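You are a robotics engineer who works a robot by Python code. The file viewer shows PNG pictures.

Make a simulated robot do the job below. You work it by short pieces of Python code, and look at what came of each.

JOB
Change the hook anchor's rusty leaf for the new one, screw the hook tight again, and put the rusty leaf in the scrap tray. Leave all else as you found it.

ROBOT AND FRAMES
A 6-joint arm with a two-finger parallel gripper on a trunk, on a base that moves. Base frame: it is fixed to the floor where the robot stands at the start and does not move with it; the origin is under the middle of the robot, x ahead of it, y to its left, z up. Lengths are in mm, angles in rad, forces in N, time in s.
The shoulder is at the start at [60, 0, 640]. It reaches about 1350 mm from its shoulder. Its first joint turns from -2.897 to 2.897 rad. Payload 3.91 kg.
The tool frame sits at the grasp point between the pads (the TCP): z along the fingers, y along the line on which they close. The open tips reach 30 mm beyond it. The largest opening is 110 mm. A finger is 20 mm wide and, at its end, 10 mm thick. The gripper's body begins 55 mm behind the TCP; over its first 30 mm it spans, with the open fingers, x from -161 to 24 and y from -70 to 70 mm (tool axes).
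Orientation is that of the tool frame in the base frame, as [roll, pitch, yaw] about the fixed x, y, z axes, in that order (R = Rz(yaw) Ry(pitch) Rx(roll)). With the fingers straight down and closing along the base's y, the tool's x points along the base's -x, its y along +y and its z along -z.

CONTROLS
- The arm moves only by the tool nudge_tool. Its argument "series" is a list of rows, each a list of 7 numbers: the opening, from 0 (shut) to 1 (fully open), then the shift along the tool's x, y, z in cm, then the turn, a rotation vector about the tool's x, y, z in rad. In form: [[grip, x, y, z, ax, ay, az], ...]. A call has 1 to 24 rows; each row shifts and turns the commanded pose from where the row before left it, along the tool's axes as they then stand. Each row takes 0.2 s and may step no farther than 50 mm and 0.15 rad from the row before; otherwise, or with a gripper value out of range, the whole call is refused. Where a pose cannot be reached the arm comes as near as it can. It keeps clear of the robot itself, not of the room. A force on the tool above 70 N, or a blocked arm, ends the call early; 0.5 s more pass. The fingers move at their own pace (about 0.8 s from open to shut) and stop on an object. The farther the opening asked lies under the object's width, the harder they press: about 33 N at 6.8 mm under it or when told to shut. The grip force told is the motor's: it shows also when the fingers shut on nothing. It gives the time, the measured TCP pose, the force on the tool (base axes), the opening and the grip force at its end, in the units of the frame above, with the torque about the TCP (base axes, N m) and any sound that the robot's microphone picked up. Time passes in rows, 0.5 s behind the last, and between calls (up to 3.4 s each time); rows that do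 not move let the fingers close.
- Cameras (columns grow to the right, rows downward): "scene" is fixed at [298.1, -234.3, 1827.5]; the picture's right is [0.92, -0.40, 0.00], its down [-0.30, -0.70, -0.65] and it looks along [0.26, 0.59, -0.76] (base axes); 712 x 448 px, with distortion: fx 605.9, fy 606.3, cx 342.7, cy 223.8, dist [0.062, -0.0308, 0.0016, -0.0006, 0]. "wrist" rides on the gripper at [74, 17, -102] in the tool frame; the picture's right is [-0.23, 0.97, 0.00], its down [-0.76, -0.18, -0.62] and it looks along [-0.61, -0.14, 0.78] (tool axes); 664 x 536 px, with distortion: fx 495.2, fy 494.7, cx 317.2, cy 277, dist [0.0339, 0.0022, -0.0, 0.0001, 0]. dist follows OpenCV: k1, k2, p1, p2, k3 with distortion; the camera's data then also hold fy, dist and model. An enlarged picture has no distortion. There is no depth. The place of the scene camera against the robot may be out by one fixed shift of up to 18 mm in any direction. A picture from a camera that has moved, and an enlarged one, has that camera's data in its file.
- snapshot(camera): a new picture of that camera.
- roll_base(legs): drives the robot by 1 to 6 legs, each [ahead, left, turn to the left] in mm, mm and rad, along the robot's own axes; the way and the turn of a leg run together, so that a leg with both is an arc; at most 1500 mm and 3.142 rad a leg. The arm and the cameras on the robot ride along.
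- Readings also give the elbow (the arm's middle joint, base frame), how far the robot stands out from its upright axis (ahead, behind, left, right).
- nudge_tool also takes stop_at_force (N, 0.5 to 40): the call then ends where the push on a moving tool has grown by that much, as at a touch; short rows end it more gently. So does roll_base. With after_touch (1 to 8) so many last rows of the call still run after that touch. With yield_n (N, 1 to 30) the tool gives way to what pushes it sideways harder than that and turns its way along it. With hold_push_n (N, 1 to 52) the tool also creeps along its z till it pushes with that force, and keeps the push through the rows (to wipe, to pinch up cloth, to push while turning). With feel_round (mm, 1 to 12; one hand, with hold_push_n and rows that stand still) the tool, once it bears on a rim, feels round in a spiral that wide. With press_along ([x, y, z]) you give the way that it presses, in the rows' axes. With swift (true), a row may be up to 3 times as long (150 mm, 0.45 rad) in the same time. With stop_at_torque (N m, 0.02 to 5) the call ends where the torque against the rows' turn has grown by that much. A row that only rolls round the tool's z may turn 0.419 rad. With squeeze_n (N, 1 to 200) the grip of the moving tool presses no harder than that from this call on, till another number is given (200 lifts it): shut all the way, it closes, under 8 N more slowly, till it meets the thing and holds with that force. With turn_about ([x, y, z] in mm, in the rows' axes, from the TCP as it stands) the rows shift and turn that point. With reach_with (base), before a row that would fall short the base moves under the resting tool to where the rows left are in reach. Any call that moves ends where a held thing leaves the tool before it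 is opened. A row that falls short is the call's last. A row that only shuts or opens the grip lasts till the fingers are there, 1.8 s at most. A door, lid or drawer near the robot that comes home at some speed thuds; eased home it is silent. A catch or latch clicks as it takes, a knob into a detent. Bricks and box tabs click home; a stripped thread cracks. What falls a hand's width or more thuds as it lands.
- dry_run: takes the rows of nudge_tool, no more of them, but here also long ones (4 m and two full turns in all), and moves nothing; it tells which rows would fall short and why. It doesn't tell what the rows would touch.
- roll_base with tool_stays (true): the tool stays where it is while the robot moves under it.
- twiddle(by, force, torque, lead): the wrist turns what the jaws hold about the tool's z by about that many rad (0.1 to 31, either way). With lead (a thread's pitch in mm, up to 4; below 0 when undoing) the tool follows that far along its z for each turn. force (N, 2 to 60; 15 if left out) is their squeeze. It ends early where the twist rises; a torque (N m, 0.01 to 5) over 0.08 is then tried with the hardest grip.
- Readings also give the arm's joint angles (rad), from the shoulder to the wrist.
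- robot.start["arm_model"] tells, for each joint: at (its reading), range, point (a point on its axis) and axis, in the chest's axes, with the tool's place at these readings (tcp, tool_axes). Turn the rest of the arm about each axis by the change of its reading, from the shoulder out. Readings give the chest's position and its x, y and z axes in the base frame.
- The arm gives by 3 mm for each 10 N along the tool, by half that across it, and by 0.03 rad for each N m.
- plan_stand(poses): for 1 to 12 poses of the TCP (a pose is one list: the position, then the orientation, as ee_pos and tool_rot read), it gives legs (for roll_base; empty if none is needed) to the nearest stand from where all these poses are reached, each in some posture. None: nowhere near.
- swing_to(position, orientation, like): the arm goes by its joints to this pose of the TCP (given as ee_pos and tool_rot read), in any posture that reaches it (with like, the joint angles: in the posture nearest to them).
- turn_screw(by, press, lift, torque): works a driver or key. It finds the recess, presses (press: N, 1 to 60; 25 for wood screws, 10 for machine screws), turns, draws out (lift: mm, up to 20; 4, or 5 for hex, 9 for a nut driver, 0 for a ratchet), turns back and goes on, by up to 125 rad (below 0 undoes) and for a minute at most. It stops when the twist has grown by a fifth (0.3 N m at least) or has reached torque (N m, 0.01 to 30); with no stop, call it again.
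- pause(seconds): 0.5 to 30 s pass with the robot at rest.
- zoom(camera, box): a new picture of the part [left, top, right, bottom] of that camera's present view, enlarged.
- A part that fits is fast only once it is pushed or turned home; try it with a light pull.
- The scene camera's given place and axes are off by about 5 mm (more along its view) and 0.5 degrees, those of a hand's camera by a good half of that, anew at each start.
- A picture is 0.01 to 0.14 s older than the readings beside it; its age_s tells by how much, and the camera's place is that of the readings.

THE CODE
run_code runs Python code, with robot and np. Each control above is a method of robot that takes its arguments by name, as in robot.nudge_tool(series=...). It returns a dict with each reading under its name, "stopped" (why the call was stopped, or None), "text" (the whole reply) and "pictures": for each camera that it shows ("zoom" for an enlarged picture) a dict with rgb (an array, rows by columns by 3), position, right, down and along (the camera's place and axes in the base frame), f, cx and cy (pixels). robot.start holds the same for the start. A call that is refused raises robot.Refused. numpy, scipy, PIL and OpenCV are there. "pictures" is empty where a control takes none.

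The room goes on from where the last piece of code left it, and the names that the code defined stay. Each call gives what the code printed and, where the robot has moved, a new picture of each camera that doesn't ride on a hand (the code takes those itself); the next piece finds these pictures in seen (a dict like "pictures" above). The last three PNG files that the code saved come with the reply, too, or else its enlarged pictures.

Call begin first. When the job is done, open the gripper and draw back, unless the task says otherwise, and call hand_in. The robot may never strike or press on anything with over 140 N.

Request:
begin()

```text
The code runs in /workdir/runs/start0.
time: 0.0
ee_pos: [206.6, 556.1, 1125.2]
tool_rot: [3.141, -0.002, -3.141]
force: [0.2, 0.4, -0.1]
ft_torque: [0.04, 0.0, -0.01]
gripper_width: 110.2
finger_force: 0.0
joint angles: [-1.316, -0.023, 0.0, 1.496, 0.0, 1.667, 1.316]
elbow: [69.1, 33.3, 1234.4]
robot x, y, heading: [2.7, 2.1, -0.004]
stands out: [369.0, 305.0, 627.0, 305.0]
chest position: [61.0, 1.9, 639.7]
chest axes: [[1.0, 0.0, -0.0014], [0.0, 1.0, -0.0019], [0.0014, 0.0019, 1.0]]
at 0 s; pictures: scene
```

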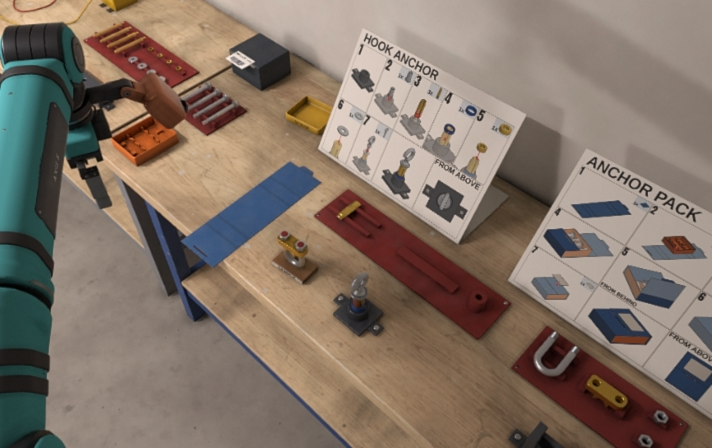

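```python
print(robot.start.keys())
for k,v in robot.start.items():
    if k!='pictures': print(k,v)
from PIL import Image
def save(p,name):
    Image.fromarray(np.asarray(p['rgb']).astype('uint8')).save(name)
r=robot.zoom(camera='scene',box=[310,20,540,250]); save(r['pictures']['zoom'],'a.png')
print({k:v for k,v in r['pictures']['zoom'].items() if k!='rgb'})
r=robot.zoom(camera='scene',box=[260,210,400,350]); save(r['pictures']['zoom'],'b.png')
r=robot.zoom(camera='scene',box=[300,170,520,350]); save(r['pictures']['zoom'],'c.png')
```

```text
dict_keys(['stopped', 'text', 'time', 'ee_pos', 'tool_rot', 'force', 'ft_torque', 'gripper_width', 'finger_force', 'joint angles', 'elbow', 'robot x, y, heading', 'stands out', 'chest position', 'chest axes', 'pictures', 'arm_model'])
stopped None
text time: 0.0
ee_pos: [206.6, 556.1, 1125.2]
tool_rot: [3.141, -0.002, -3.141]
force: [0.2, 0.4, -0.1]
ft_torque: [0.04, 0.0, -0.01]
gripper_width: 110.2
finger_force: 0.0
joint angles: [-1.316, -0.023, 0.0, 1.496, 0.0, 1.667, 1.316]
elbow: [69.1, 33.3, 1234.4]
robot x, y, heading: [2.7, 2.1, -0.004]
stands out: [369.0, 305.0, 627.0, 305.0]
chest position: [61.0, 1.9, 639.7]
chest axes: [[1.0, 0.0, -0.0014], [0.0, 1.0, -0.0019], [0.0014, 0.0019, 1.0]]
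time 0.0
ee_pos [206.6, 556.1, 1125.2]
tool_rot [3.141, -0.002, -3.141]
force [0.2, 0.4, -0.1]
ft_torque [0.04, 0.0, -0.01]
gripper_width 110.2
finger_force 0.0
joint angles [-1.316, -0.023, 0.0, 1.496, 0.0, 1.667, 1.316]
elbow [69.1, 33.3, 1234.4]
robot x, y, heading [2.7, 2.1, -0.004]
stands out [369.0, 305.0, 627.0, 305.0]
chest position [61.0, 1.9, 639.7]
chest axes [[1.0, 0.0, -0.0014], [0.0, 1.0, -0.0019], [0.0014, 0.0019, 1.0]]
arm_model {'at': [-1.3158, -0.02217, 0.0, 1.49592, 0.0, 1.66644, 1.31598], 'range': [[-2.86234, 2.86234], [-1.46608, 2.05949], [0.0, 0.0], [0.03491, 2.56563], [-2.86234, 2.86234], [-2.00713, 2.00713], [-3.00197, 3.00197]], 'point': [[-0.7, -0.9, -149.4], [-0.9, -1.2, 0.6], [-2.2, -5.4, 178.4], [6.6, 29.7, 594.4], [49.3, 193.9, 657.7], [142.7, 552.2, 694.6], [142.8, 552.4, 624.6]], 'axis': [[0.0014, 0.0019, -1.0], [-0.9677, 0.2523, -0.0009], [0.0, 0.0, 0.0], [-0.9677, 0.2523, -0.0009], [0.251, 0.9629, 0.0991], [-0.9677, 0.2523, -0.0008], [0.0017, 0.0033, -1.0]], 'slides': [False, False, False, False, False, False, False], 'tcp': [143.1, 552.9, 489.6], 'tool_axes': [[-1.0, 0.0002, -0.0017], [0.0002, 1.0, 0.0033], [0.0017, 0.0033, -1.0]]}
{'position': array([ 298.1, -234.3, 1827.5]), 'right': array([ 0.9174, -0.3979,  0.    ]), 'down': array([-0.3041, -0.7011, -0.645 ]), 'along': array([ 0.2567,  0.5917, -0.7642]), 'f': 1189.2, 'cx': 195.5, 'cy': 397.6, 'age_s': 0.099}
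at 0 s; pictures: a.png, b.png, c.png
```

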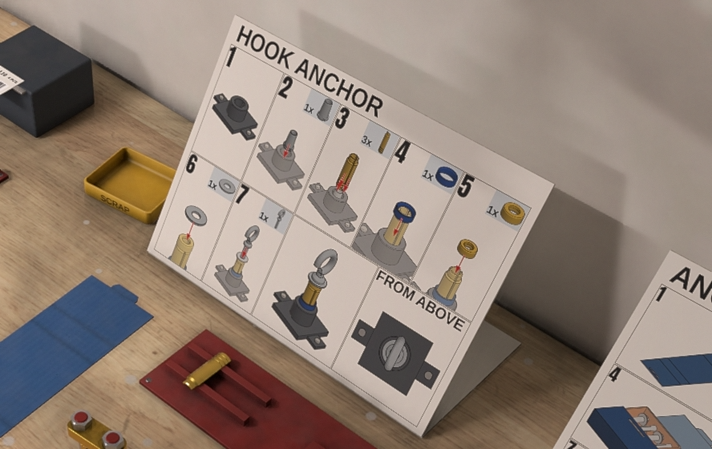

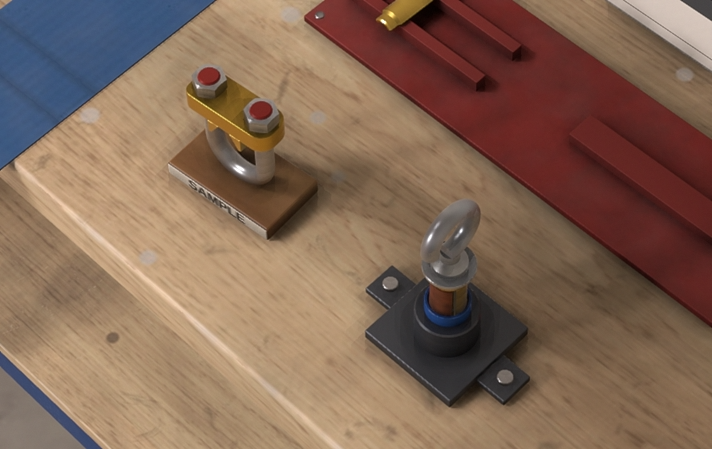

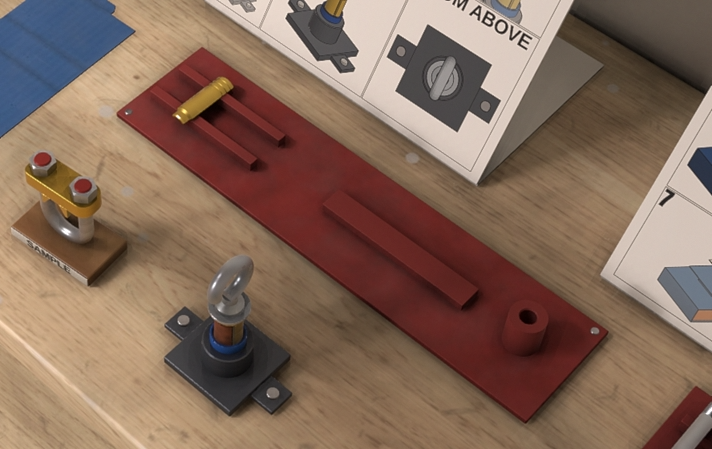

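```python
r=robot.zoom(camera='scene',box=[345,50,445,150]); save(r['pictures']['zoom'],'a.png')
r=robot.zoom(camera='scene',box=[415,85,525,185]); save(r['pictures']['zoom'],'b.png')
r=robot.zoom(camera='scene',box=[320,110,430,205]); save(r['pictures']['zoom'],'c.png')
```

```text
at 0 s; pictures: a.png, b.png, c.png
```

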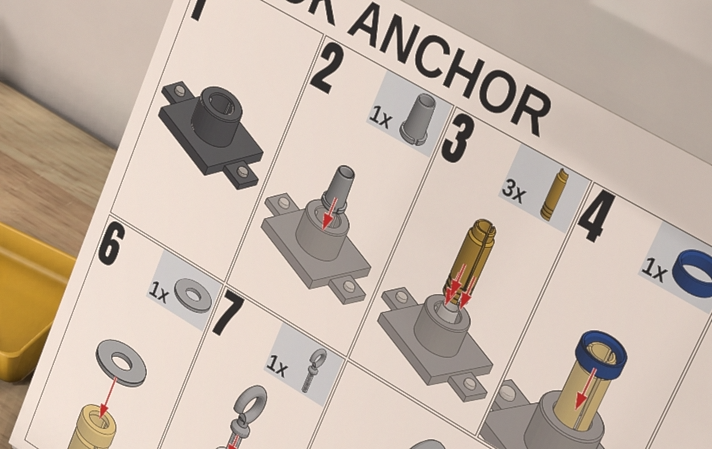

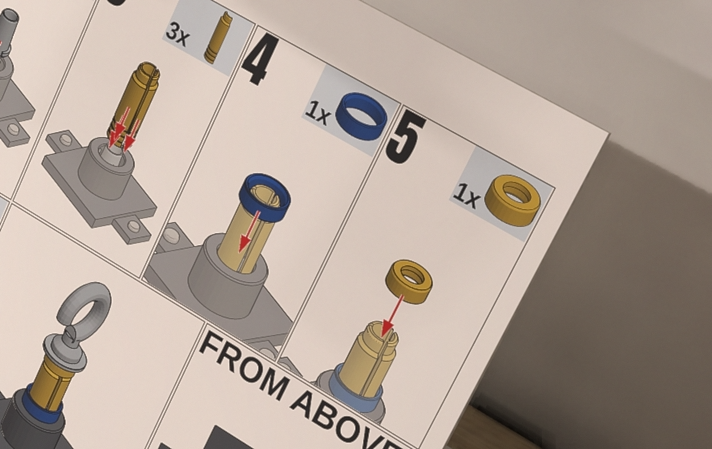

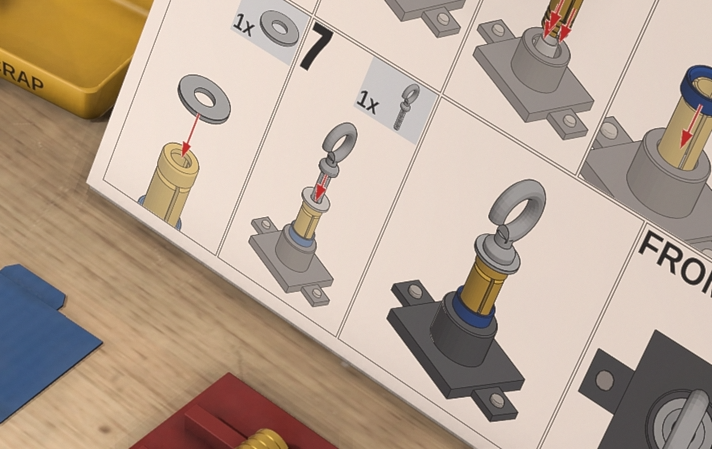

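```python
r=robot.zoom(camera='scene',box=[320,265,400,340]); save(r['pictures']['zoom'],'a.png')
r=robot.zoom(camera='scene',box=[315,185,395,245]); save(r['pictures']['zoom'],'b.png')
r=robot.snapshot(camera='wrist'); save(r['pictures']['wrist'],'c.png')
print({k:v for k,v in r['pictures']['wrist'].items() if k!='rgb'})
```

```text
{'position': array([ 132.9,  573.7, 1228. ]), 'right': array([ 0.2276,  0.9738, -0.0011]), 'down': array([ 0.762 , -0.1774,  0.6228]), 'along': array([ 0.6062, -0.1426, -0.7824]), 'f': 495.2, 'cx': 317.2, 'cy': 277.0, 'fy': 494.7, 'dist': array([ 0.0339,  0.0022, -0.    ,  0.0001,  0.    ]), 'model': 'radial', 'age_s': 0.1}
at 0 s; pictures: a.png, b.png, c.png
```

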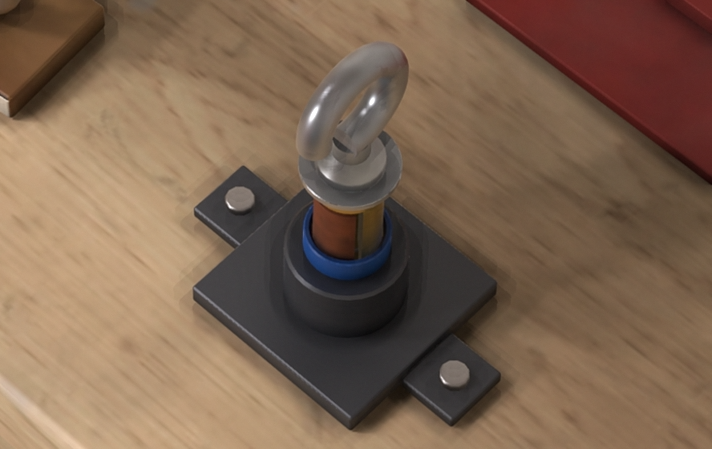

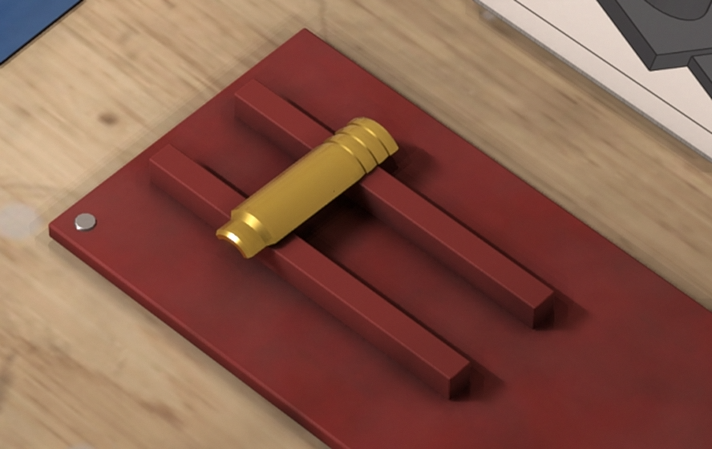

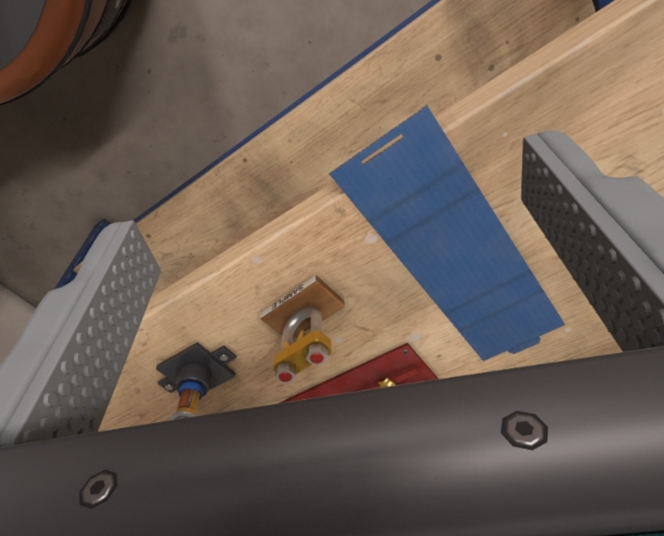

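```python
import cv2
from scipy.spatial.transform import Rotation as Rot
np.set_printoptions(precision=3,suppress=True,linewidth=150)
def ray(p,u,v):
    f=p['f']; fy=p.get('fy',f)
    if 'dist' in p and p['dist'] is not None:
        K=np.array([[f,0,p['cx']],[0,fy,p['cy']],[0,0,1.]])
        x,y=cv2.undistortPoints(np.array([[[u,v]]],float),K,np.array(p['dist'],float))[0,0]
    else:
        x=(u-p['cx'])/f; y=(v-p['cy'])/fy
    d=x*np.array(p['right'])+y*np.array(p['down'])+np.array(p['along'])
    return np.array(p['position'],float), d/np.linalg.norm(d)
def proj(p,X):
    X=np.asarray(X,float); d=X-np.array(p['position'])
    x=d@np.array(p['right']); y=d@np.array(p['down']); z=d@np.array(p['along'])
    x=x/z;y=y/z
    if 'dist' in p and p['dist'] is not None:
        k1,k2,p1,p2,k3=p['dist']; r2=x*x+y*y; s=1+k1*r2+k2*r2*r2+k3*r2**3
        x,y=x*s+2*p1*x*y+p2*(r2+2*x*x), y*s+p1*(r2+2*y*y)+2*p2*x*y
    return np.stack([p['f']*x+p['cx'],p.get('fy',p['f'])*y+p['cy']],-1)
def onz(p,u,v,z):
    o,d=ray(p,u,v); return o+d*(z-o[2])/d[2]
def tri(obs):
    A=np.zeros((3,3));b=np.zeros(3);R=[]
    for p,u,v in obs:
        o,d=ray(p,u,v); M=np.eye(3)-np.outer(d,d); A+=M;b+=M@o;R.append((o,M))
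    X=np.linalg.solve(A,b); return X,[round(float(np.linalg.norm(M@(X-o))),2) for o,M in R]
S0=robot.start['pictures']['scene']; W0=r['pictures']['wrist']
for nm,a,b in [('tab screw L',(338.5,298.5),(224,356)),('tab screw R',(376,327.5),(166,385)),('mat screw',(319.5,214.7),(405,350)),('red1',(284,235.5),(317,357)),('red2',(300,246.5),(285,376))]:
    print(nm,tri([(S0,*a),(W0,*b)]))
```

```text
tab screw L (array([546.19 , 365.672, 823.495]), [6.31, 6.31])
tab screw R (array([583.313, 276.519, 823.559]), [8.82, 8.82])
mat screw (array([593.356, 580.985, 819.229]), [9.3, 9.3])
red1 (array([486.736, 494.129, 903.507]), [5.47, 5.47])
red2 (array([505.917, 456.421, 903.721]), [5.07, 5.07])
at 0 s; pictures: none, as the robot has not moved
```

```python
r=robot.zoom(camera='scene',box=[0,20,260,230]); save(r['pictures']['zoom'],'a.png')
r=robot.zoom(camera='scene',box=[220,20,380,160]); save(r['pictures']['zoom'],'b.png')
r=robot.zoom(camera='wrist',box=[130,320,260,440]); save(r['pictures']['zoom'],'c.png')
for nm,uv,z in [('board BL',(319,148),810),('board BR',(460,243),810),('scrap',(310,115),820),('holder',(478,298),850),('bar1',(402,250),825),('bar2',(455,290),825),('leaf',(349,209),830),('edge1',(186,243),810),('edge2',(352,447),810),('anchor',(357,315),820)]:
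    print(nm,onz(S0,*uv,z))
```

```text
board BL [683.384 799.957 810.   ]
board BR [848.45  404.723 810.   ]
scrap [704.741 913.266 820.   ]
holder [789.594 250.294 850.   ]
bar1 [719.966 427.064 825.   ]
bar2 [770.507 296.616 825.   ]
leaf [662.825 571.583 830.   ]
edge1 [312.328 637.463 810.   ]
edge2 [460.819 101.598 810.   ]
anchor [570.363 323.949 820.   ]
at 0 s; pictures: a.png, b.png, c.png
```

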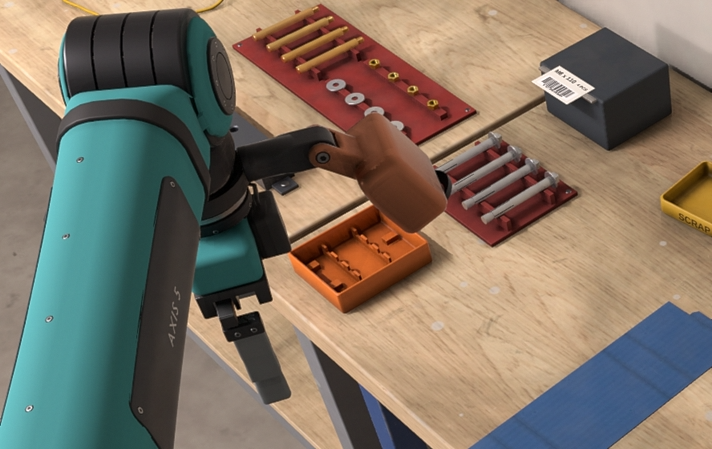

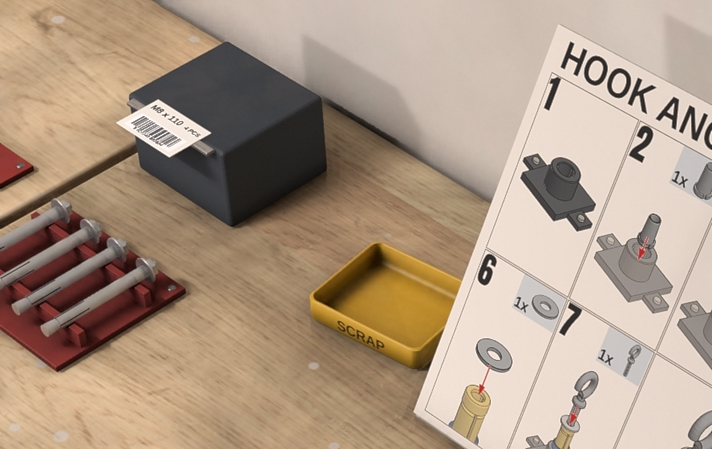

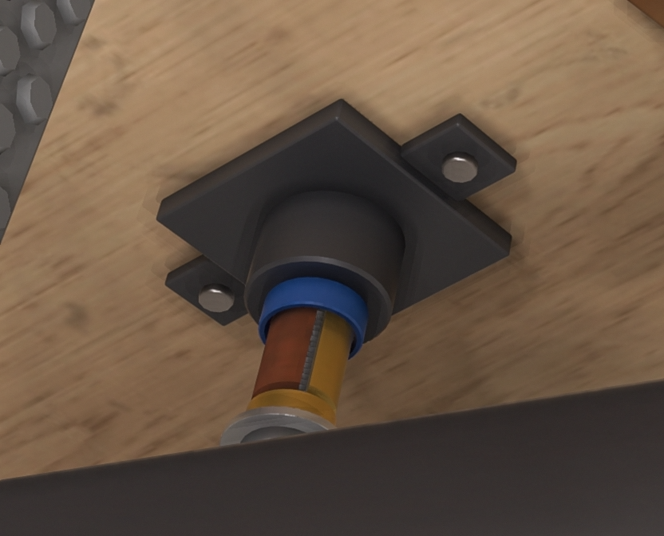

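```python
ST={'r':robot.start,'grip':1.0}
def Rof(r): return Rot.from_euler('xyz',r['tool_rot']).as_matrix()
def Rd(psi): return Rot.from_euler('z',psi).as_matrix()@np.diag([-1.,1,-1])
def upd(r):
    if 'ee_pos' in r: ST['r']=r
    return r
def pose(): return np.array(ST['r']['ee_pos'],float),Rof(ST['r'])
def show(r=None):
    r=r or ST['r']
    print('t',r['time'],'pos',r['ee_pos'],'rot',r['tool_rot'],'F',r['force'],'T',r['ft_torque'],'w',r['gripper_width'],'ff',r['finger_force'],'stop',r['stopped'])
def mkrows(p0,R0,p1,R1,grip,step=40.,astep=0.12,n=None):
    d=np.linalg.norm(p1-p0); rv=Rot.from_matrix(R0.T@R1).as_rotvec(); a=np.linalg.norm(rv)
    n=n or max(1,int(np.ceil(max(d/step,a/astep))))
    rows=[];R=R0.copy()
    for i in range(n):
        s=R.T@((p1-p0)/n)
        rows.append([float(grip),*(s/10).tolist(),*(rv/n).tolist()])
        R=R@Rot.from_rotvec(rv/n).as_matrix()
    return rows
def goto(p1,R1=None,grip=None,step=40.,astep=0.12,**kw):
    p0,R0=pose(); p1=np.array(p1,float)
    if R1 is None: R1=R0
    if grip is not None: ST['grip']=grip
    rows=mkrows(p0,R0,p1,R1,ST['grip'],step,astep)
    for i in range(0,len(rows),24):
        r=upd(robot.nudge_tool(series=rows[i:i+24],**kw))
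        if r['stopped']: print('STOPPED',r['stopped']); break
    return r
def snap(name=None):
    r=robot.snapshot(camera='wrist'); p=r['pictures']['wrist']
    if name: save(p,name)
    return p
def zoomat(X,half,name=None,cam='wrist',p=None):
    p=p or robot.snapshot(camera=cam)['pictures'][cam]
    u,v=proj(p,X); H,W=p['rgb'].shape[:2]; hv=half*H/W
    u=min(max(u,half),W-half); v=min(max(v,hv),H-hv)
    z=robot.zoom(camera=cam,box=[int(round(u-half)),int(round(v-hv)),int(round(u+half)),int(round(v+hv))])['pictures']['zoom']
    if name: save(z,name)
    return z
PSI=np.radians(22.5)
r=goto([500,295,1060],Rd(PSI)); print(r['text']); print(r['pictures'].keys())
W1=snap('a.png')
```

```text
time: 3.2
ee_pos: [499.2, 294.0, 1061.9]
tool_rot: [-3.138, 0.004, -2.751]
force: [0.4, 0.0, 0.0]
ft_torque: [-0.02, -0.01, -0.03]
gripper_width: 110.2
finger_force: 0.0
joint angles: [-0.595, -0.115, 0.0, 1.705, -0.003, 1.548, 0.206]
elbow: [41.6, -12.7, 1234.1]
joints allow a turn about the tool's z of: [2.793, -3.142]
robot x, y, heading: [2.7, 2.1, -0.004]
stands out: [663.0, 305.0, 386.0, 305.0]
chest position: [61.3, -0.1, 638.9]
chest axes: [[1.0, -0.0001, -0.0022], [0.0001, 1.0, -0.0008], [0.0022, 0.0008, 1.0]]
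dict_keys([])
at 3 s; pictures: scene, a.png
```

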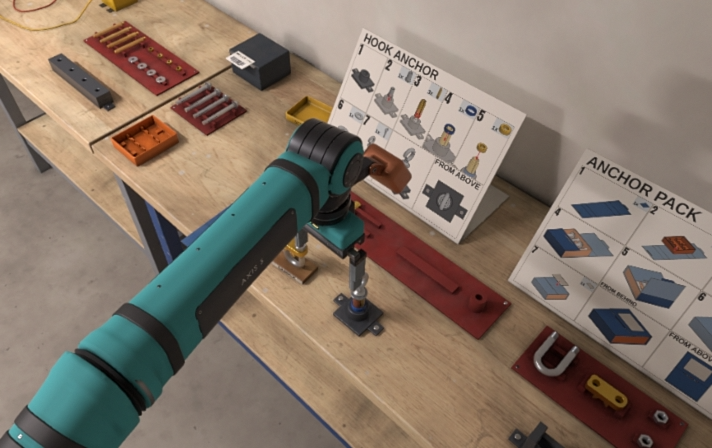

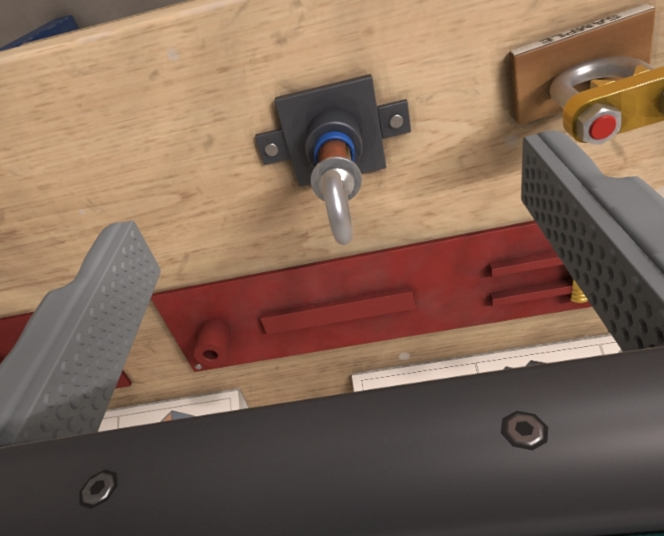

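```python
VIEWS=[]
def rec(p,tag):
    P,R=pose(); d=dict(p); d['tcp']=P; d['R']=R; d['tag']=tag; VIEWS.append(d); return d
W1=rec(W1,'W1')
Z1=rec(robot.zoom(camera='wrist',box=[230,65,450,255])['pictures']['zoom'],'Z1'); save(Z1,'a.png')
Z1b=rec(robot.zoom(camera='wrist',box=[170,220,430,400])['pictures']['zoom'],'Z1b'); save(Z1b,'b.png')
print({k:v for k,v in Z1.items() if k!='rgb'})
for nm,a,b in [('tab screw L',(396.5,121.5),(224,356)),('tab screw R',(272,150),(166,385)),('red2',(602,126),(285,376))]:
    print(nm,tri([(W1,*a),(W0,*b)]))
```

```text
{'position': array([ 423.3,  283.7, 1163.8]), 'right': array([-0.16 ,  0.987, -0.003]), 'down': array([0.771, 0.126, 0.625]), 'along': array([ 0.617,  0.098, -0.781]), 'f': 1405.7, 'cx': 267.6, 'cy': 598.6, 'age_s': 0.091, 'tcp': array([ 499.2,  294. , 1061.9]), 'R': array([[-0.925, -0.381,  0.005],
       [-0.381,  0.925, -0.002],
       [-0.004, -0.004, -1.   ]]), 'tag': 'Z1'}
tab screw L (array([547.683, 360.134, 815.171]), [0.72, 0.72])
tab screw R (array([580.093, 273.037, 818.983]), [2.7, 2.7])
red2 (array([503.979, 452.96 , 899.218]), [0.47, 0.47])
at 3 s; pictures: a.png, b.png
```

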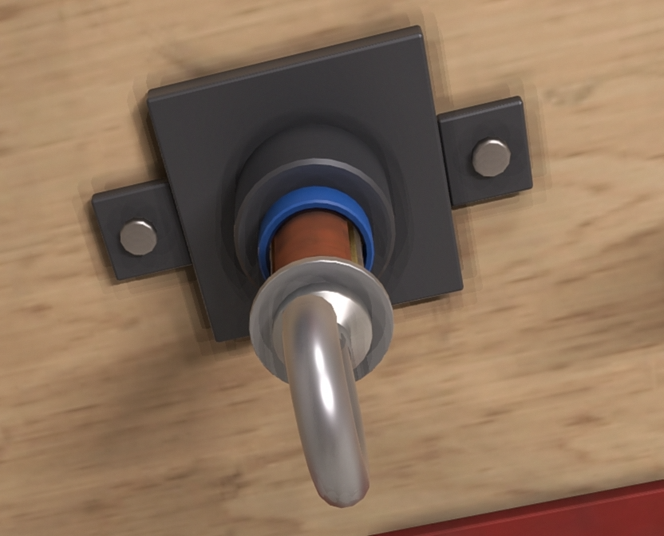

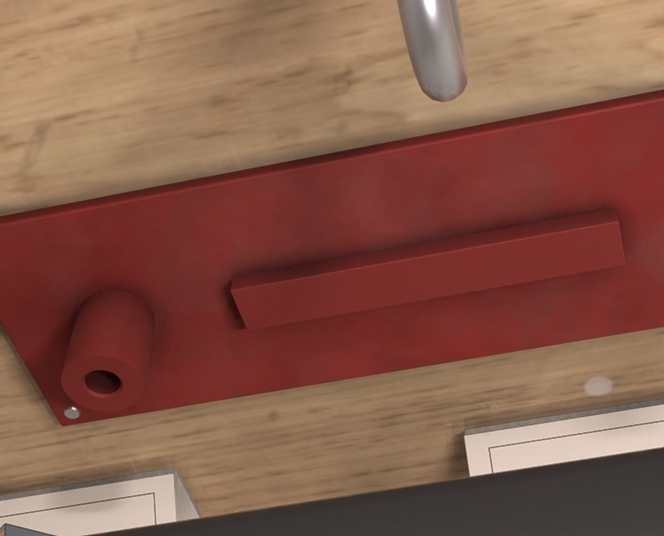

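```python
A=np.array([564.,317.])
def view(psi,back,z,tag,X,half,name=None):
    r=goto([*(A-back*np.array([np.cos(psi),np.sin(psi)])),z],Rd(psi)); 
    upd(robot.pause(seconds=0.5)); show()
    w=rec(snap(),tag+'w'); zz=rec(zoomat(X,half,name,p=w),tag); return zz
Z2=view(PSI+np.radians(70),70,1030,'Z2',[*A,870],140,'a.png')
Z3=view(PSI+np.radians(150),70,1030,'Z3',[*A,870],140,'b.png')
Z4=view(PSI+np.radians(0),70,1030,'Z4',[*A,870],140,'c.png')
```

```text
t 6.4 pos [566.1, 248.8, 1029.6] rot [3.14, 0.0, -1.529] F [0.3, 0.4, 0.5] T [0.0, 0.04, -0.01] w 110.2 ff 0.0 stop None
t 10.0 pos [634.7, 308.2, 1029.2] rot [3.137, 0.002, -0.124] F [-0.4, -0.1, 0.1] T [0.01, -0.01, 0.01] w 110.2 ff 0.1 stop None
t 15.3 pos [497.7, 290.5, 1029.6] rot [-3.142, -0.001, -2.748] F [-0.7, -0.1, 0.0] T [0.01, -0.04, 0.0] w 110.2 ff 0.2 stop None
at 15 s; pictures: scene, a.png, b.png, c.png
```

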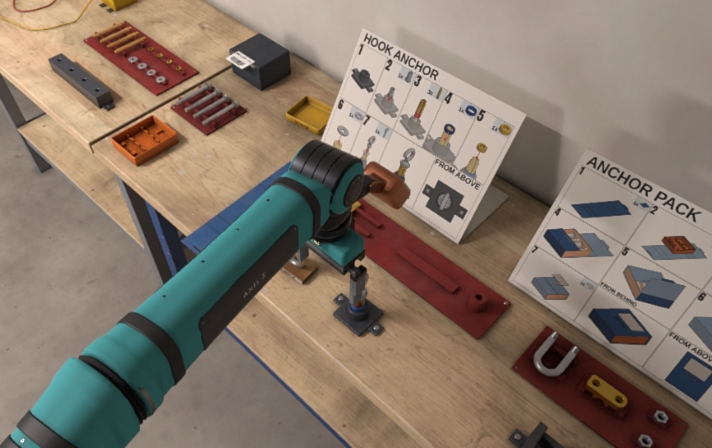

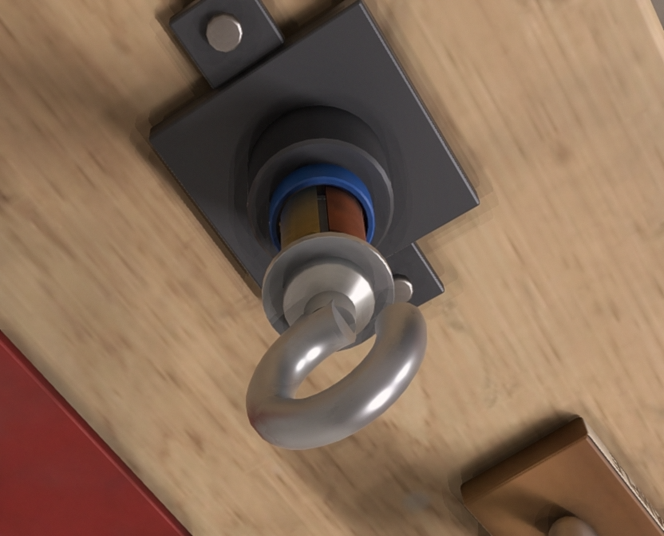

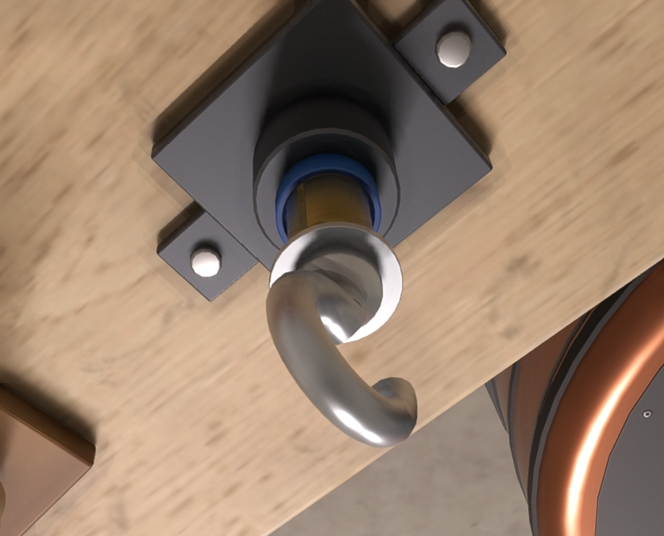

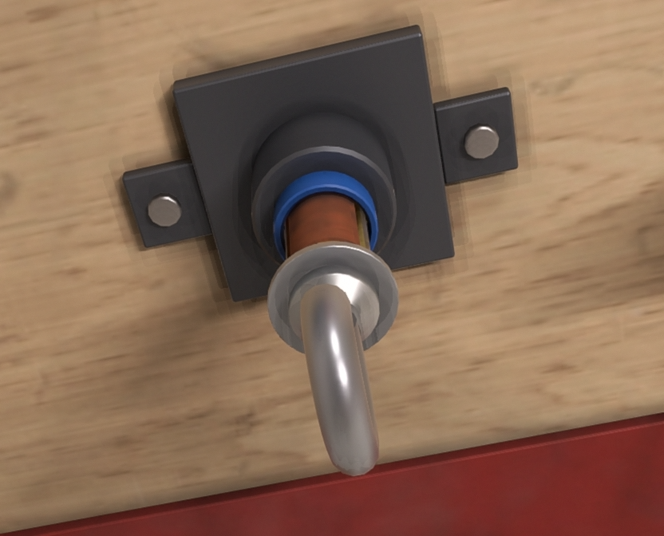

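```python
Z5=view(PSI+np.radians(-75),80,1030,'Z5',[*A,870],140,'a.png')
zs=robot.zoom(camera='scene',box=[260,130,500,350])['pictures']['zoom']; save(zs,'c.png')
Z6=view(PSI+np.radians(-145),80,1030,'Z6',[*A,870],140,'b.png')
```

```text
t 19.0 pos [515.4, 380.4, 1030.3] rot [-3.141, 0.004, 2.221] F [0.5, 0.2, 0.5] T [0.02, 0.01, -0.01] w 110.2 ff 0.1 stop None
t 22.3 pos [607.0, 384.3, 1030.5] rot [-3.14, -0.005, 1.001] F [0.3, 1.2, -0.1] T [0.03, 0.03, -0.03] w 110.2 ff 0.0 stop None
at 22 s; pictures: scene, a.png, c.png, b.png
```

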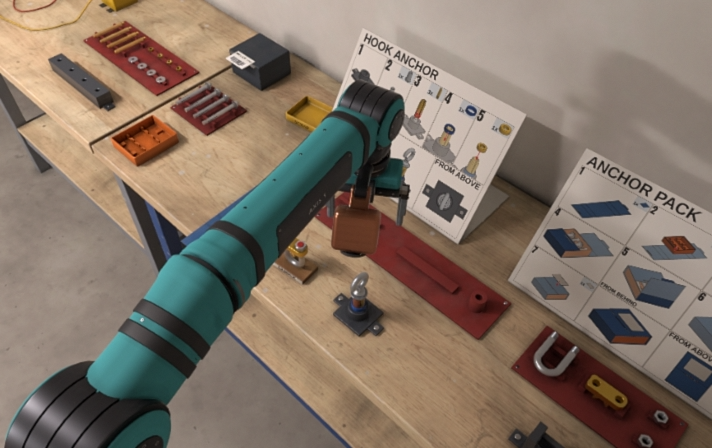

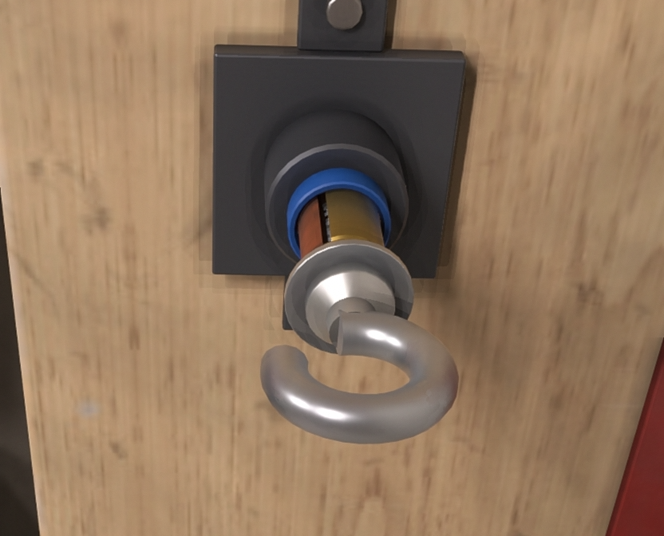

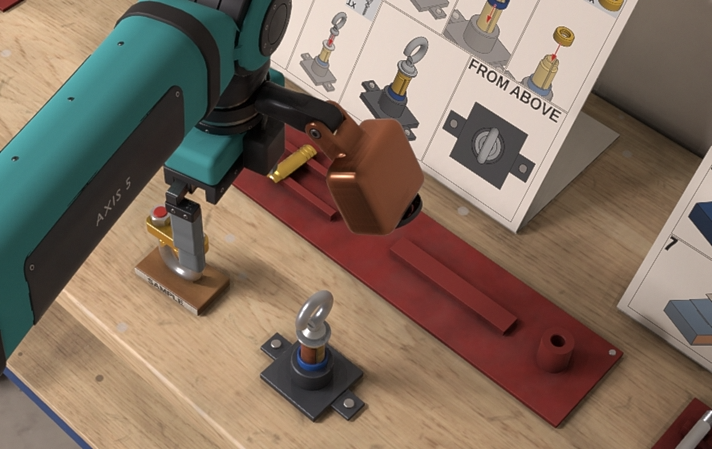

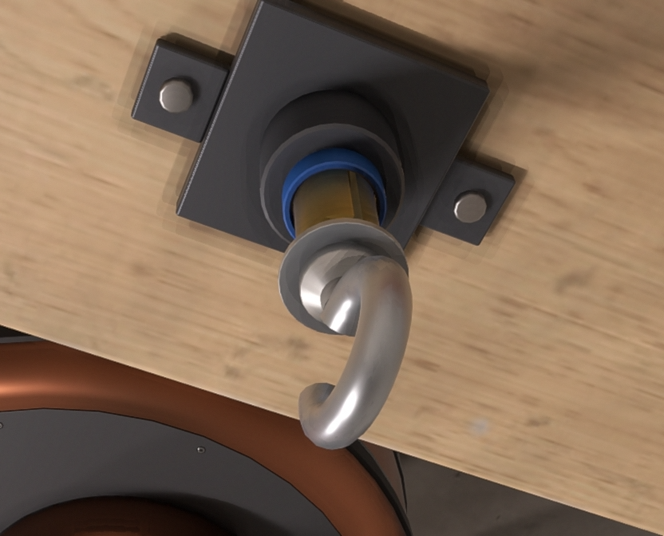

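```python
from scipy.optimize import least_squares
def corr(p,c):
    # c: shift in tool axes (3), rotation vector in tool axes (3)
    q=dict(p); R=p['R']; M=R@Rot.from_rotvec(c[3:6]).as_matrix()@R.T
    q['position']=np.array(p['position'])+R@c[:3]
    for k in ('right','down','along'): q[k]=M@np.array(p[k])
    return q
OBS=[(Z1,'L',490.5,157.5),(Z1,'R',138.5,238),(Z2,'R',224.5,33),(Z3,'L',205.5,263),(Z3,'R',454,49.5),(Z4,'L',481.5,142),(Z4,'R',164,211),(Z5,'L',344,13),(Z6,'R',175.5,95),(Z6,'L',470,207)]
def ba(OBS,prior=(2.,0.004)):
    names=sorted(set(o[1] for o in OBS))
    X0=[tri([(o[0],o[2],o[3]) for o in OBS if o[1]==n])[0] for n in names]
    def res(x):
        c=x[:6]; out=[]
        for p,n,u,v in OBS:
            X=x[6+3*names.index(n):][:3]; q=corr(p,c)
            out+=list((proj(q,X)-[u,v])*np.linalg.norm(X-q['position'])/p['f']/0.3)
        return np.r_[out,c[:3]/prior[0],c[3:]/prior[1]]
    s=least_squares(res,np.r_[np.zeros(6),np.ravel(X0)])
    print('c',s.x[:6],'res mm',(s.fun[:-6]*0.3).round(2))
    return s.x[:6],{n:s.x[6+3*i:][:3] for i,n in enumerate(names)}
for n in 'LR': print(tri([(o[0],o[2],o[3]) for o in OBS if o[1]==n]))
C,PT=ba(OBS); print(PT,(PT['L']+PT['R'])/2,np.linalg.norm(PT['L']-PT['R']),np.degrees(np.arctan2(*(PT['L']-PT['R'])[[1,0]])))
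for z in (Z1,Z2,Z3,Z4,Z5,Z6): print(z['R'].T@(z['position']-z['tcp']), z['R'].T@z['along'], z['R'].T@z['right'])
```

```text
(array([556.716, 345.035, 838.941]), [19.53, 9.91, 19.46, 23.54, 63.72])
(array([577.034, 291.182, 805.003]), [20.07, 16.62, 18.93, 21.44, 75.11])
c [-138.446  -16.326   -8.182    0.001    0.104    0.006] res mm [-6.08 -8.37  1.28 -8.59 -2.38  2.61 -4.31 -1.25 -4.64 -1.1   3.41  3.77  3.89  4.71  5.52  4.14  6.28  7.31 -3.91  2.93]
{'L': array([ 564.054,  322.856, 1121.117]), 'R': array([ 566.468,  318.249, 1123.43 ])} [ 565.261  320.552 1122.273] 5.692965051615757 117.65683839207621
[  73.697   19.006 -102.265] [-0.605 -0.142  0.784] [-0.228  0.974  0.   ]
[  74.12    17.975 -102.172] [-0.606 -0.14   0.783] [-0.226  0.974 -0.001]
[  71.629   18.123 -102.861] [-0.606 -0.144  0.782] [-0.229  0.973  0.002]
[  75.823   16.651 -102.617] [-0.608 -0.144  0.781] [-0.228  0.974  0.001]
[  72.068   15.986 -101.699] [-0.607 -0.141  0.782] [-0.228  0.974 -0.001]
[  73.884   16.127 -100.658] [-0.607 -0.141  0.782] [-0.227  0.974  0.   ]
at 22 s; pictures: none, as the robot has not moved
```

```python
OBS=OBS[:-2]+[(Z6,'L',175.5,95),(Z6,'R',470,207)]
for n in 'LR': print(tri([(o[0],o[2],o[3]) for o in OBS if o[1]==n]))
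C,PT=ba(OBS); print(PT,(PT['L']+PT['R'])/2,np.linalg.norm(PT['L']-PT['R']),np.degrees(np.arctan2(*(PT['L']-PT['R'])[[1,0]])))
for i in range(3):
    r=robot.snapshot(camera='wrist'); print(r['text'][:200].replace('\n','|'), r['pictures']['wrist']['position'])
r=robot.pause(seconds=0.5); print(r['text'].replace('\n','|'))
r=robot.snapshot(camera='wrist'); print(r['text'].replace('\n','|'), r['pictures']['wrist']['position'], r.keys())
```

```text
(array([549.252, 360.526, 812.248]), [0.39, 0.95, 0.7, 1.34, 1.76])
(array([584.98 , 273.747, 811.675]), [0.77, 0.88, 1.03, 1.27, 1.52])
c [ 4.032 -0.629 -1.318 -0.002 -0.    -0.002] res mm [-0.33  0.41 -0.42 -0.41 -0.77 -0.07 -0.32 -0.84 -0.88 -0.41  0.47  0.35  1.21 -0.47 -0.2  -1.61  0.79  1.69  0.47  1.35]
{'L': array([548.786, 361.529, 804.977]), 'R': array([585.516, 272.535, 804.355])} [567.151 317.032 804.666] 96.27766161828832 112.42681352823166
taken [ 660.3  437.3 1131.5]
taken [ 660.3  437.3 1131.5]
taken [ 660.3  437.3 1131.5]
time: 22.8|ee_pos: [607.0, 384.3, 1030.4]|tool_rot: [-3.14, -0.005, 1.001]|force: [0.0, -0.4, 0.5]|mean force: [0.09, -0.36, 0.07]|ft_torque: [-0.02, 0.01, 0.01]|gripper_width: 110.2|finger_force: 0.1|joint angles: [-0.611, 0.115, 0.0, 1.511, 0.003, 1.508, 2.751]|elbow: [151.4, 64.3, 1223.3]|robot x, y, heading: [2.7, 2.1, -0.004]|stands out: [687.0, 305.0, 460.0, 305.0]|chest position: [62.7, 0.6, 639.6]|chest axes: [[1.0, 0.0, -0.0031], [0.0, 1.0, -0.0015], [0.0031, 0.0015, 1.0]]
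taken [ 660.2  437.3 1131.5] dict_keys(['stopped', 'text', 'taken', 'pictures'])
at 23 s; pictures: scene
```

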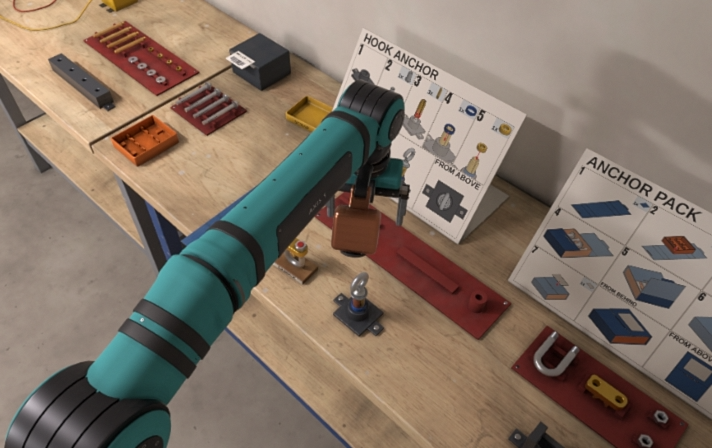

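```python
CM={'p':pose()[0],'R':pose()[1]}
LOG=[]
def resync():
    CM['p'],CM['R']=pose()
def err():
    p,R=pose(); return p-CM['p'], Rot.from_matrix(R@CM['R'].T).as_rotvec()
def run(rows,quiet=False,**kw):
    for i in range(0,len(rows),24):
        ch=rows[i:i+24]
        r=upd(robot.nudge_tool(series=ch,**kw))
        ST['grip']=ch[-1][0]
        if r['stopped']:
            print('STOPPED',r['stopped']); resync(); break
        for w in ch:
            CM['p']=CM['p']+CM['R']@np.array(w[1:4])*10; CM['R']=CM['R']@Rot.from_rotvec(w[4:7]).as_matrix()
    e,a=err(); LOG.append((CM['p'].copy(),CM['R'].copy(),e,a,r['joint angles']))
    if not quiet: print('t %.0f cmd'%r['time'],CM['p'].round(1),'e',e.round(1),(a*1000).round(0),'F',r.get('mean force',r['force']),'T',r['ft_torque'],'w',r['gripper_width'],'ff',r['finger_force'],'j7',r['joint angles'][6])
    return r
def go(p1=None,R1=None,grip=None,step=40.,astep=0.12,settle=0,quiet=False,**kw):
    p1=CM['p'] if p1 is None else np.array(p1,float)
    if R1 is None: R1=CM['R']
    g=ST['grip'] if grip is None else grip
    rows=mkrows(CM['p'],CM['R'],p1,R1,g,step,astep)+[[float(g),0,0,0,0,0,0]]*settle
    return run(rows,quiet=quiet,**kw)
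def rec(p,tag):
    P,R=pose(); d=dict(p); d['tcp']=P; d['R']=R; d['cp']=CM['p'].copy(); d['cR']=CM['R'].copy(); d['tag']=tag; VIEWS.append(d); return d
def Rt(psi,tilt): # tilt>0: fingers lean toward heading psi
    return Rot.from_euler('z',psi).as_matrix()@Rot.from_euler('y',-tilt).as_matrix()@np.diag([-1.,1,-1])
def hd(psi): return np.array([np.cos(psi),np.sin(psi),0.])
A=np.array([567.15,317.05]); A3=lambda z: np.array([A[0],A[1],z])
N=hd(PSI); U=hd(PSI-np.pi/2)
go(A3(1040)-80*hd(PSI-1.2),Rd(PSI-1.2),settle=2)
go(A3(1040)-80*N,Rd(PSI),settle=2)
go(A3(1040)-120*N,Rd(PSI),settle=2)
go(A3(1000)-120*N,Rt(PSI,0.3),settle=2)
rows=mkrows(CM['p'],CM['R'],A3(920)-110*N,Rt(PSI,0.6),1.0)
print(robot.dry_run(series=rows)['text'])
```

```text
t 26 cmd [ 511.8  374.8 1040. ] e [-0.1 -0.7 -0.1] [-2.  5.  8.] F [-0.54, 0.41, -0.4] T [0.0, 0.01, -0.01] w 110.2 ff 0.1 j7 1.494
t 28 cmd [ 493.2  286.4 1040. ] e [-0.1 -1.5  2.4] [-0.  5.  8.] F [0.15, -0.61, 0.28] T [-0.04, -0.02, -0.03] w 110.2 ff 0.1 j7 0.182
t 29 cmd [ 456.3  271.1 1040. ] e [ 0.6 -2.3  0.9] [0. 3. 3.] F [-0.96, 0.05, -0.17] T [0.01, -0.02, -0.01] w 110.2 ff 0.0 j7 0.199
t 31 cmd [ 456.3  271.1 1000. ] e [-0.6 -2.2  0.6] [3. 4. 3.] F [-0.02, 0.24, -0.04] T [0.02, -0.01, -0.03] w 110.2 ff 0.0 j7 0.246
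every row is in reach
at 31 s; pictures: scene
```

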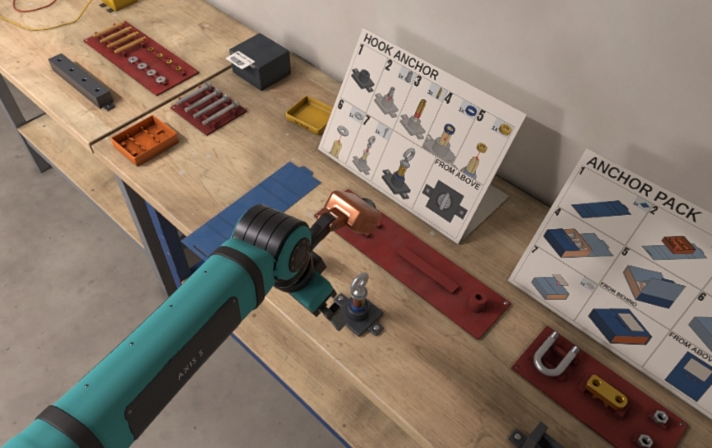

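```python
go(A3(910)-100*N,Rt(PSI,0.6),settle=2)
W7=rec(snap('a.png'),'W7')
Z7=rec(zoomat(A3(880),150,'b.png',p=W7),'Z7')
Z7b=rec(zoomat(A3(870),70,'c.png',p=W7),'Z7b')
```

```text
t 32 cmd [474.8 278.8 910. ] e [ 0.7 -0.2  0.8] [-4.  4.  0.] F [0.79, 0.39, -0.31] T [0.01, -0.02, 0.03] w 110.2 ff 0.1 j7 0.398
at 32 s; pictures: scene, a.png, b.png, c.png
```

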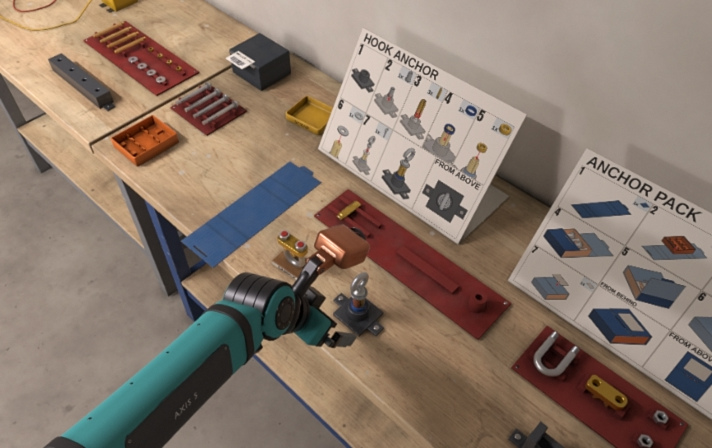

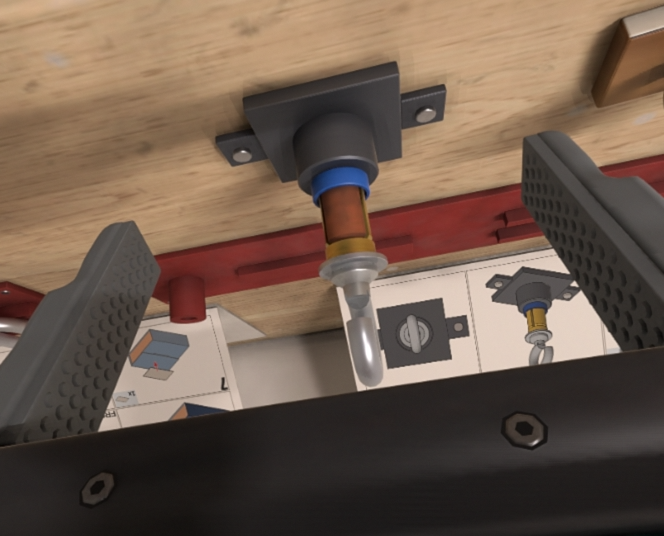

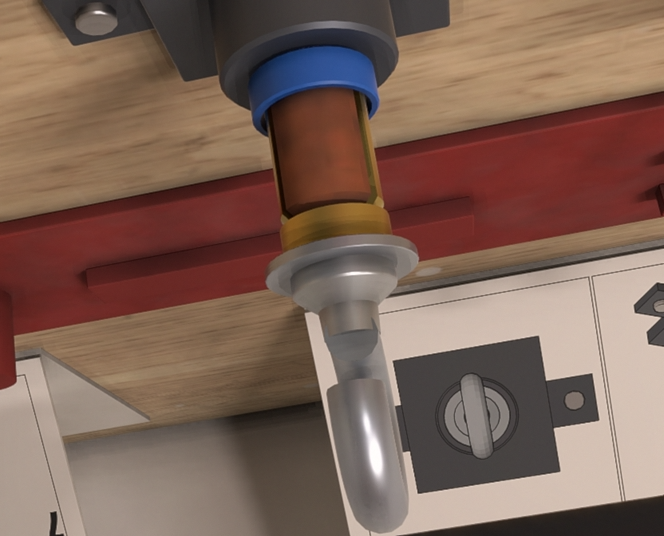

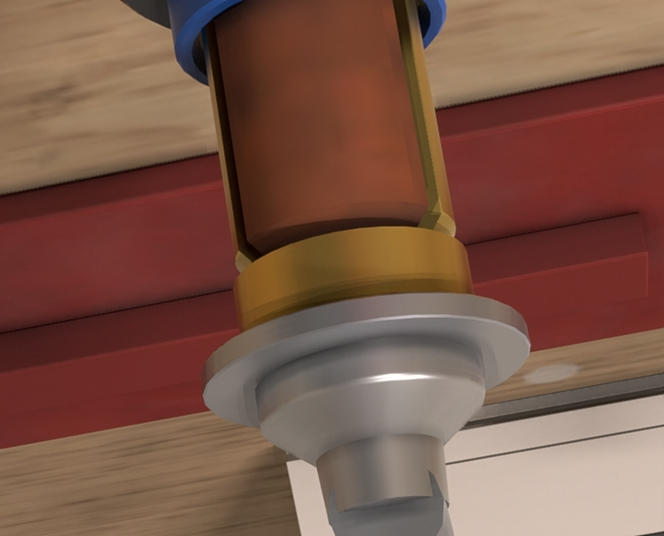

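```python
Z7c=rec(robot.zoom(camera='wrist',box=[200,40,460,250])['pictures']['zoom'],'Z7c'); save(Z7c,'a.png')
p2=PSI+np.radians(35)
go(A3(930)-110*hd(PSI+0.3),Rt(PSI+0.3,0.6),quiet=True)
go(A3(905)-105*hd(p2),Rt(p2,0.6),quiet=True)
p2=PSI+np.radians(75)
rows=mkrows(CM['p'],CM['R'],A3(905)-105*hd(p2),Rt(p2,0.6),1.0)
print(robot.dry_run(series=rows)['text'])
go(A3(905)-105*hd(p2),Rt(p2,0.6),settle=2)
W8=rec(snap('b.png'),'W8')
Z8=rec(zoomat(A3(868),210,'c.png',p=W8),'Z8')
```

```text
every row is in reach
t 36 cmd [580.9 212.9 905. ] e [-0.2 -0.3 -0.4] [7. 1. 5.] F [-0.28, -0.06, 0.45] T [0.0, 0.04, -0.02] w 110.2 ff 0.0 j7 -1.761
at 36 s; pictures: scene, a.png, b.png, c.png
```

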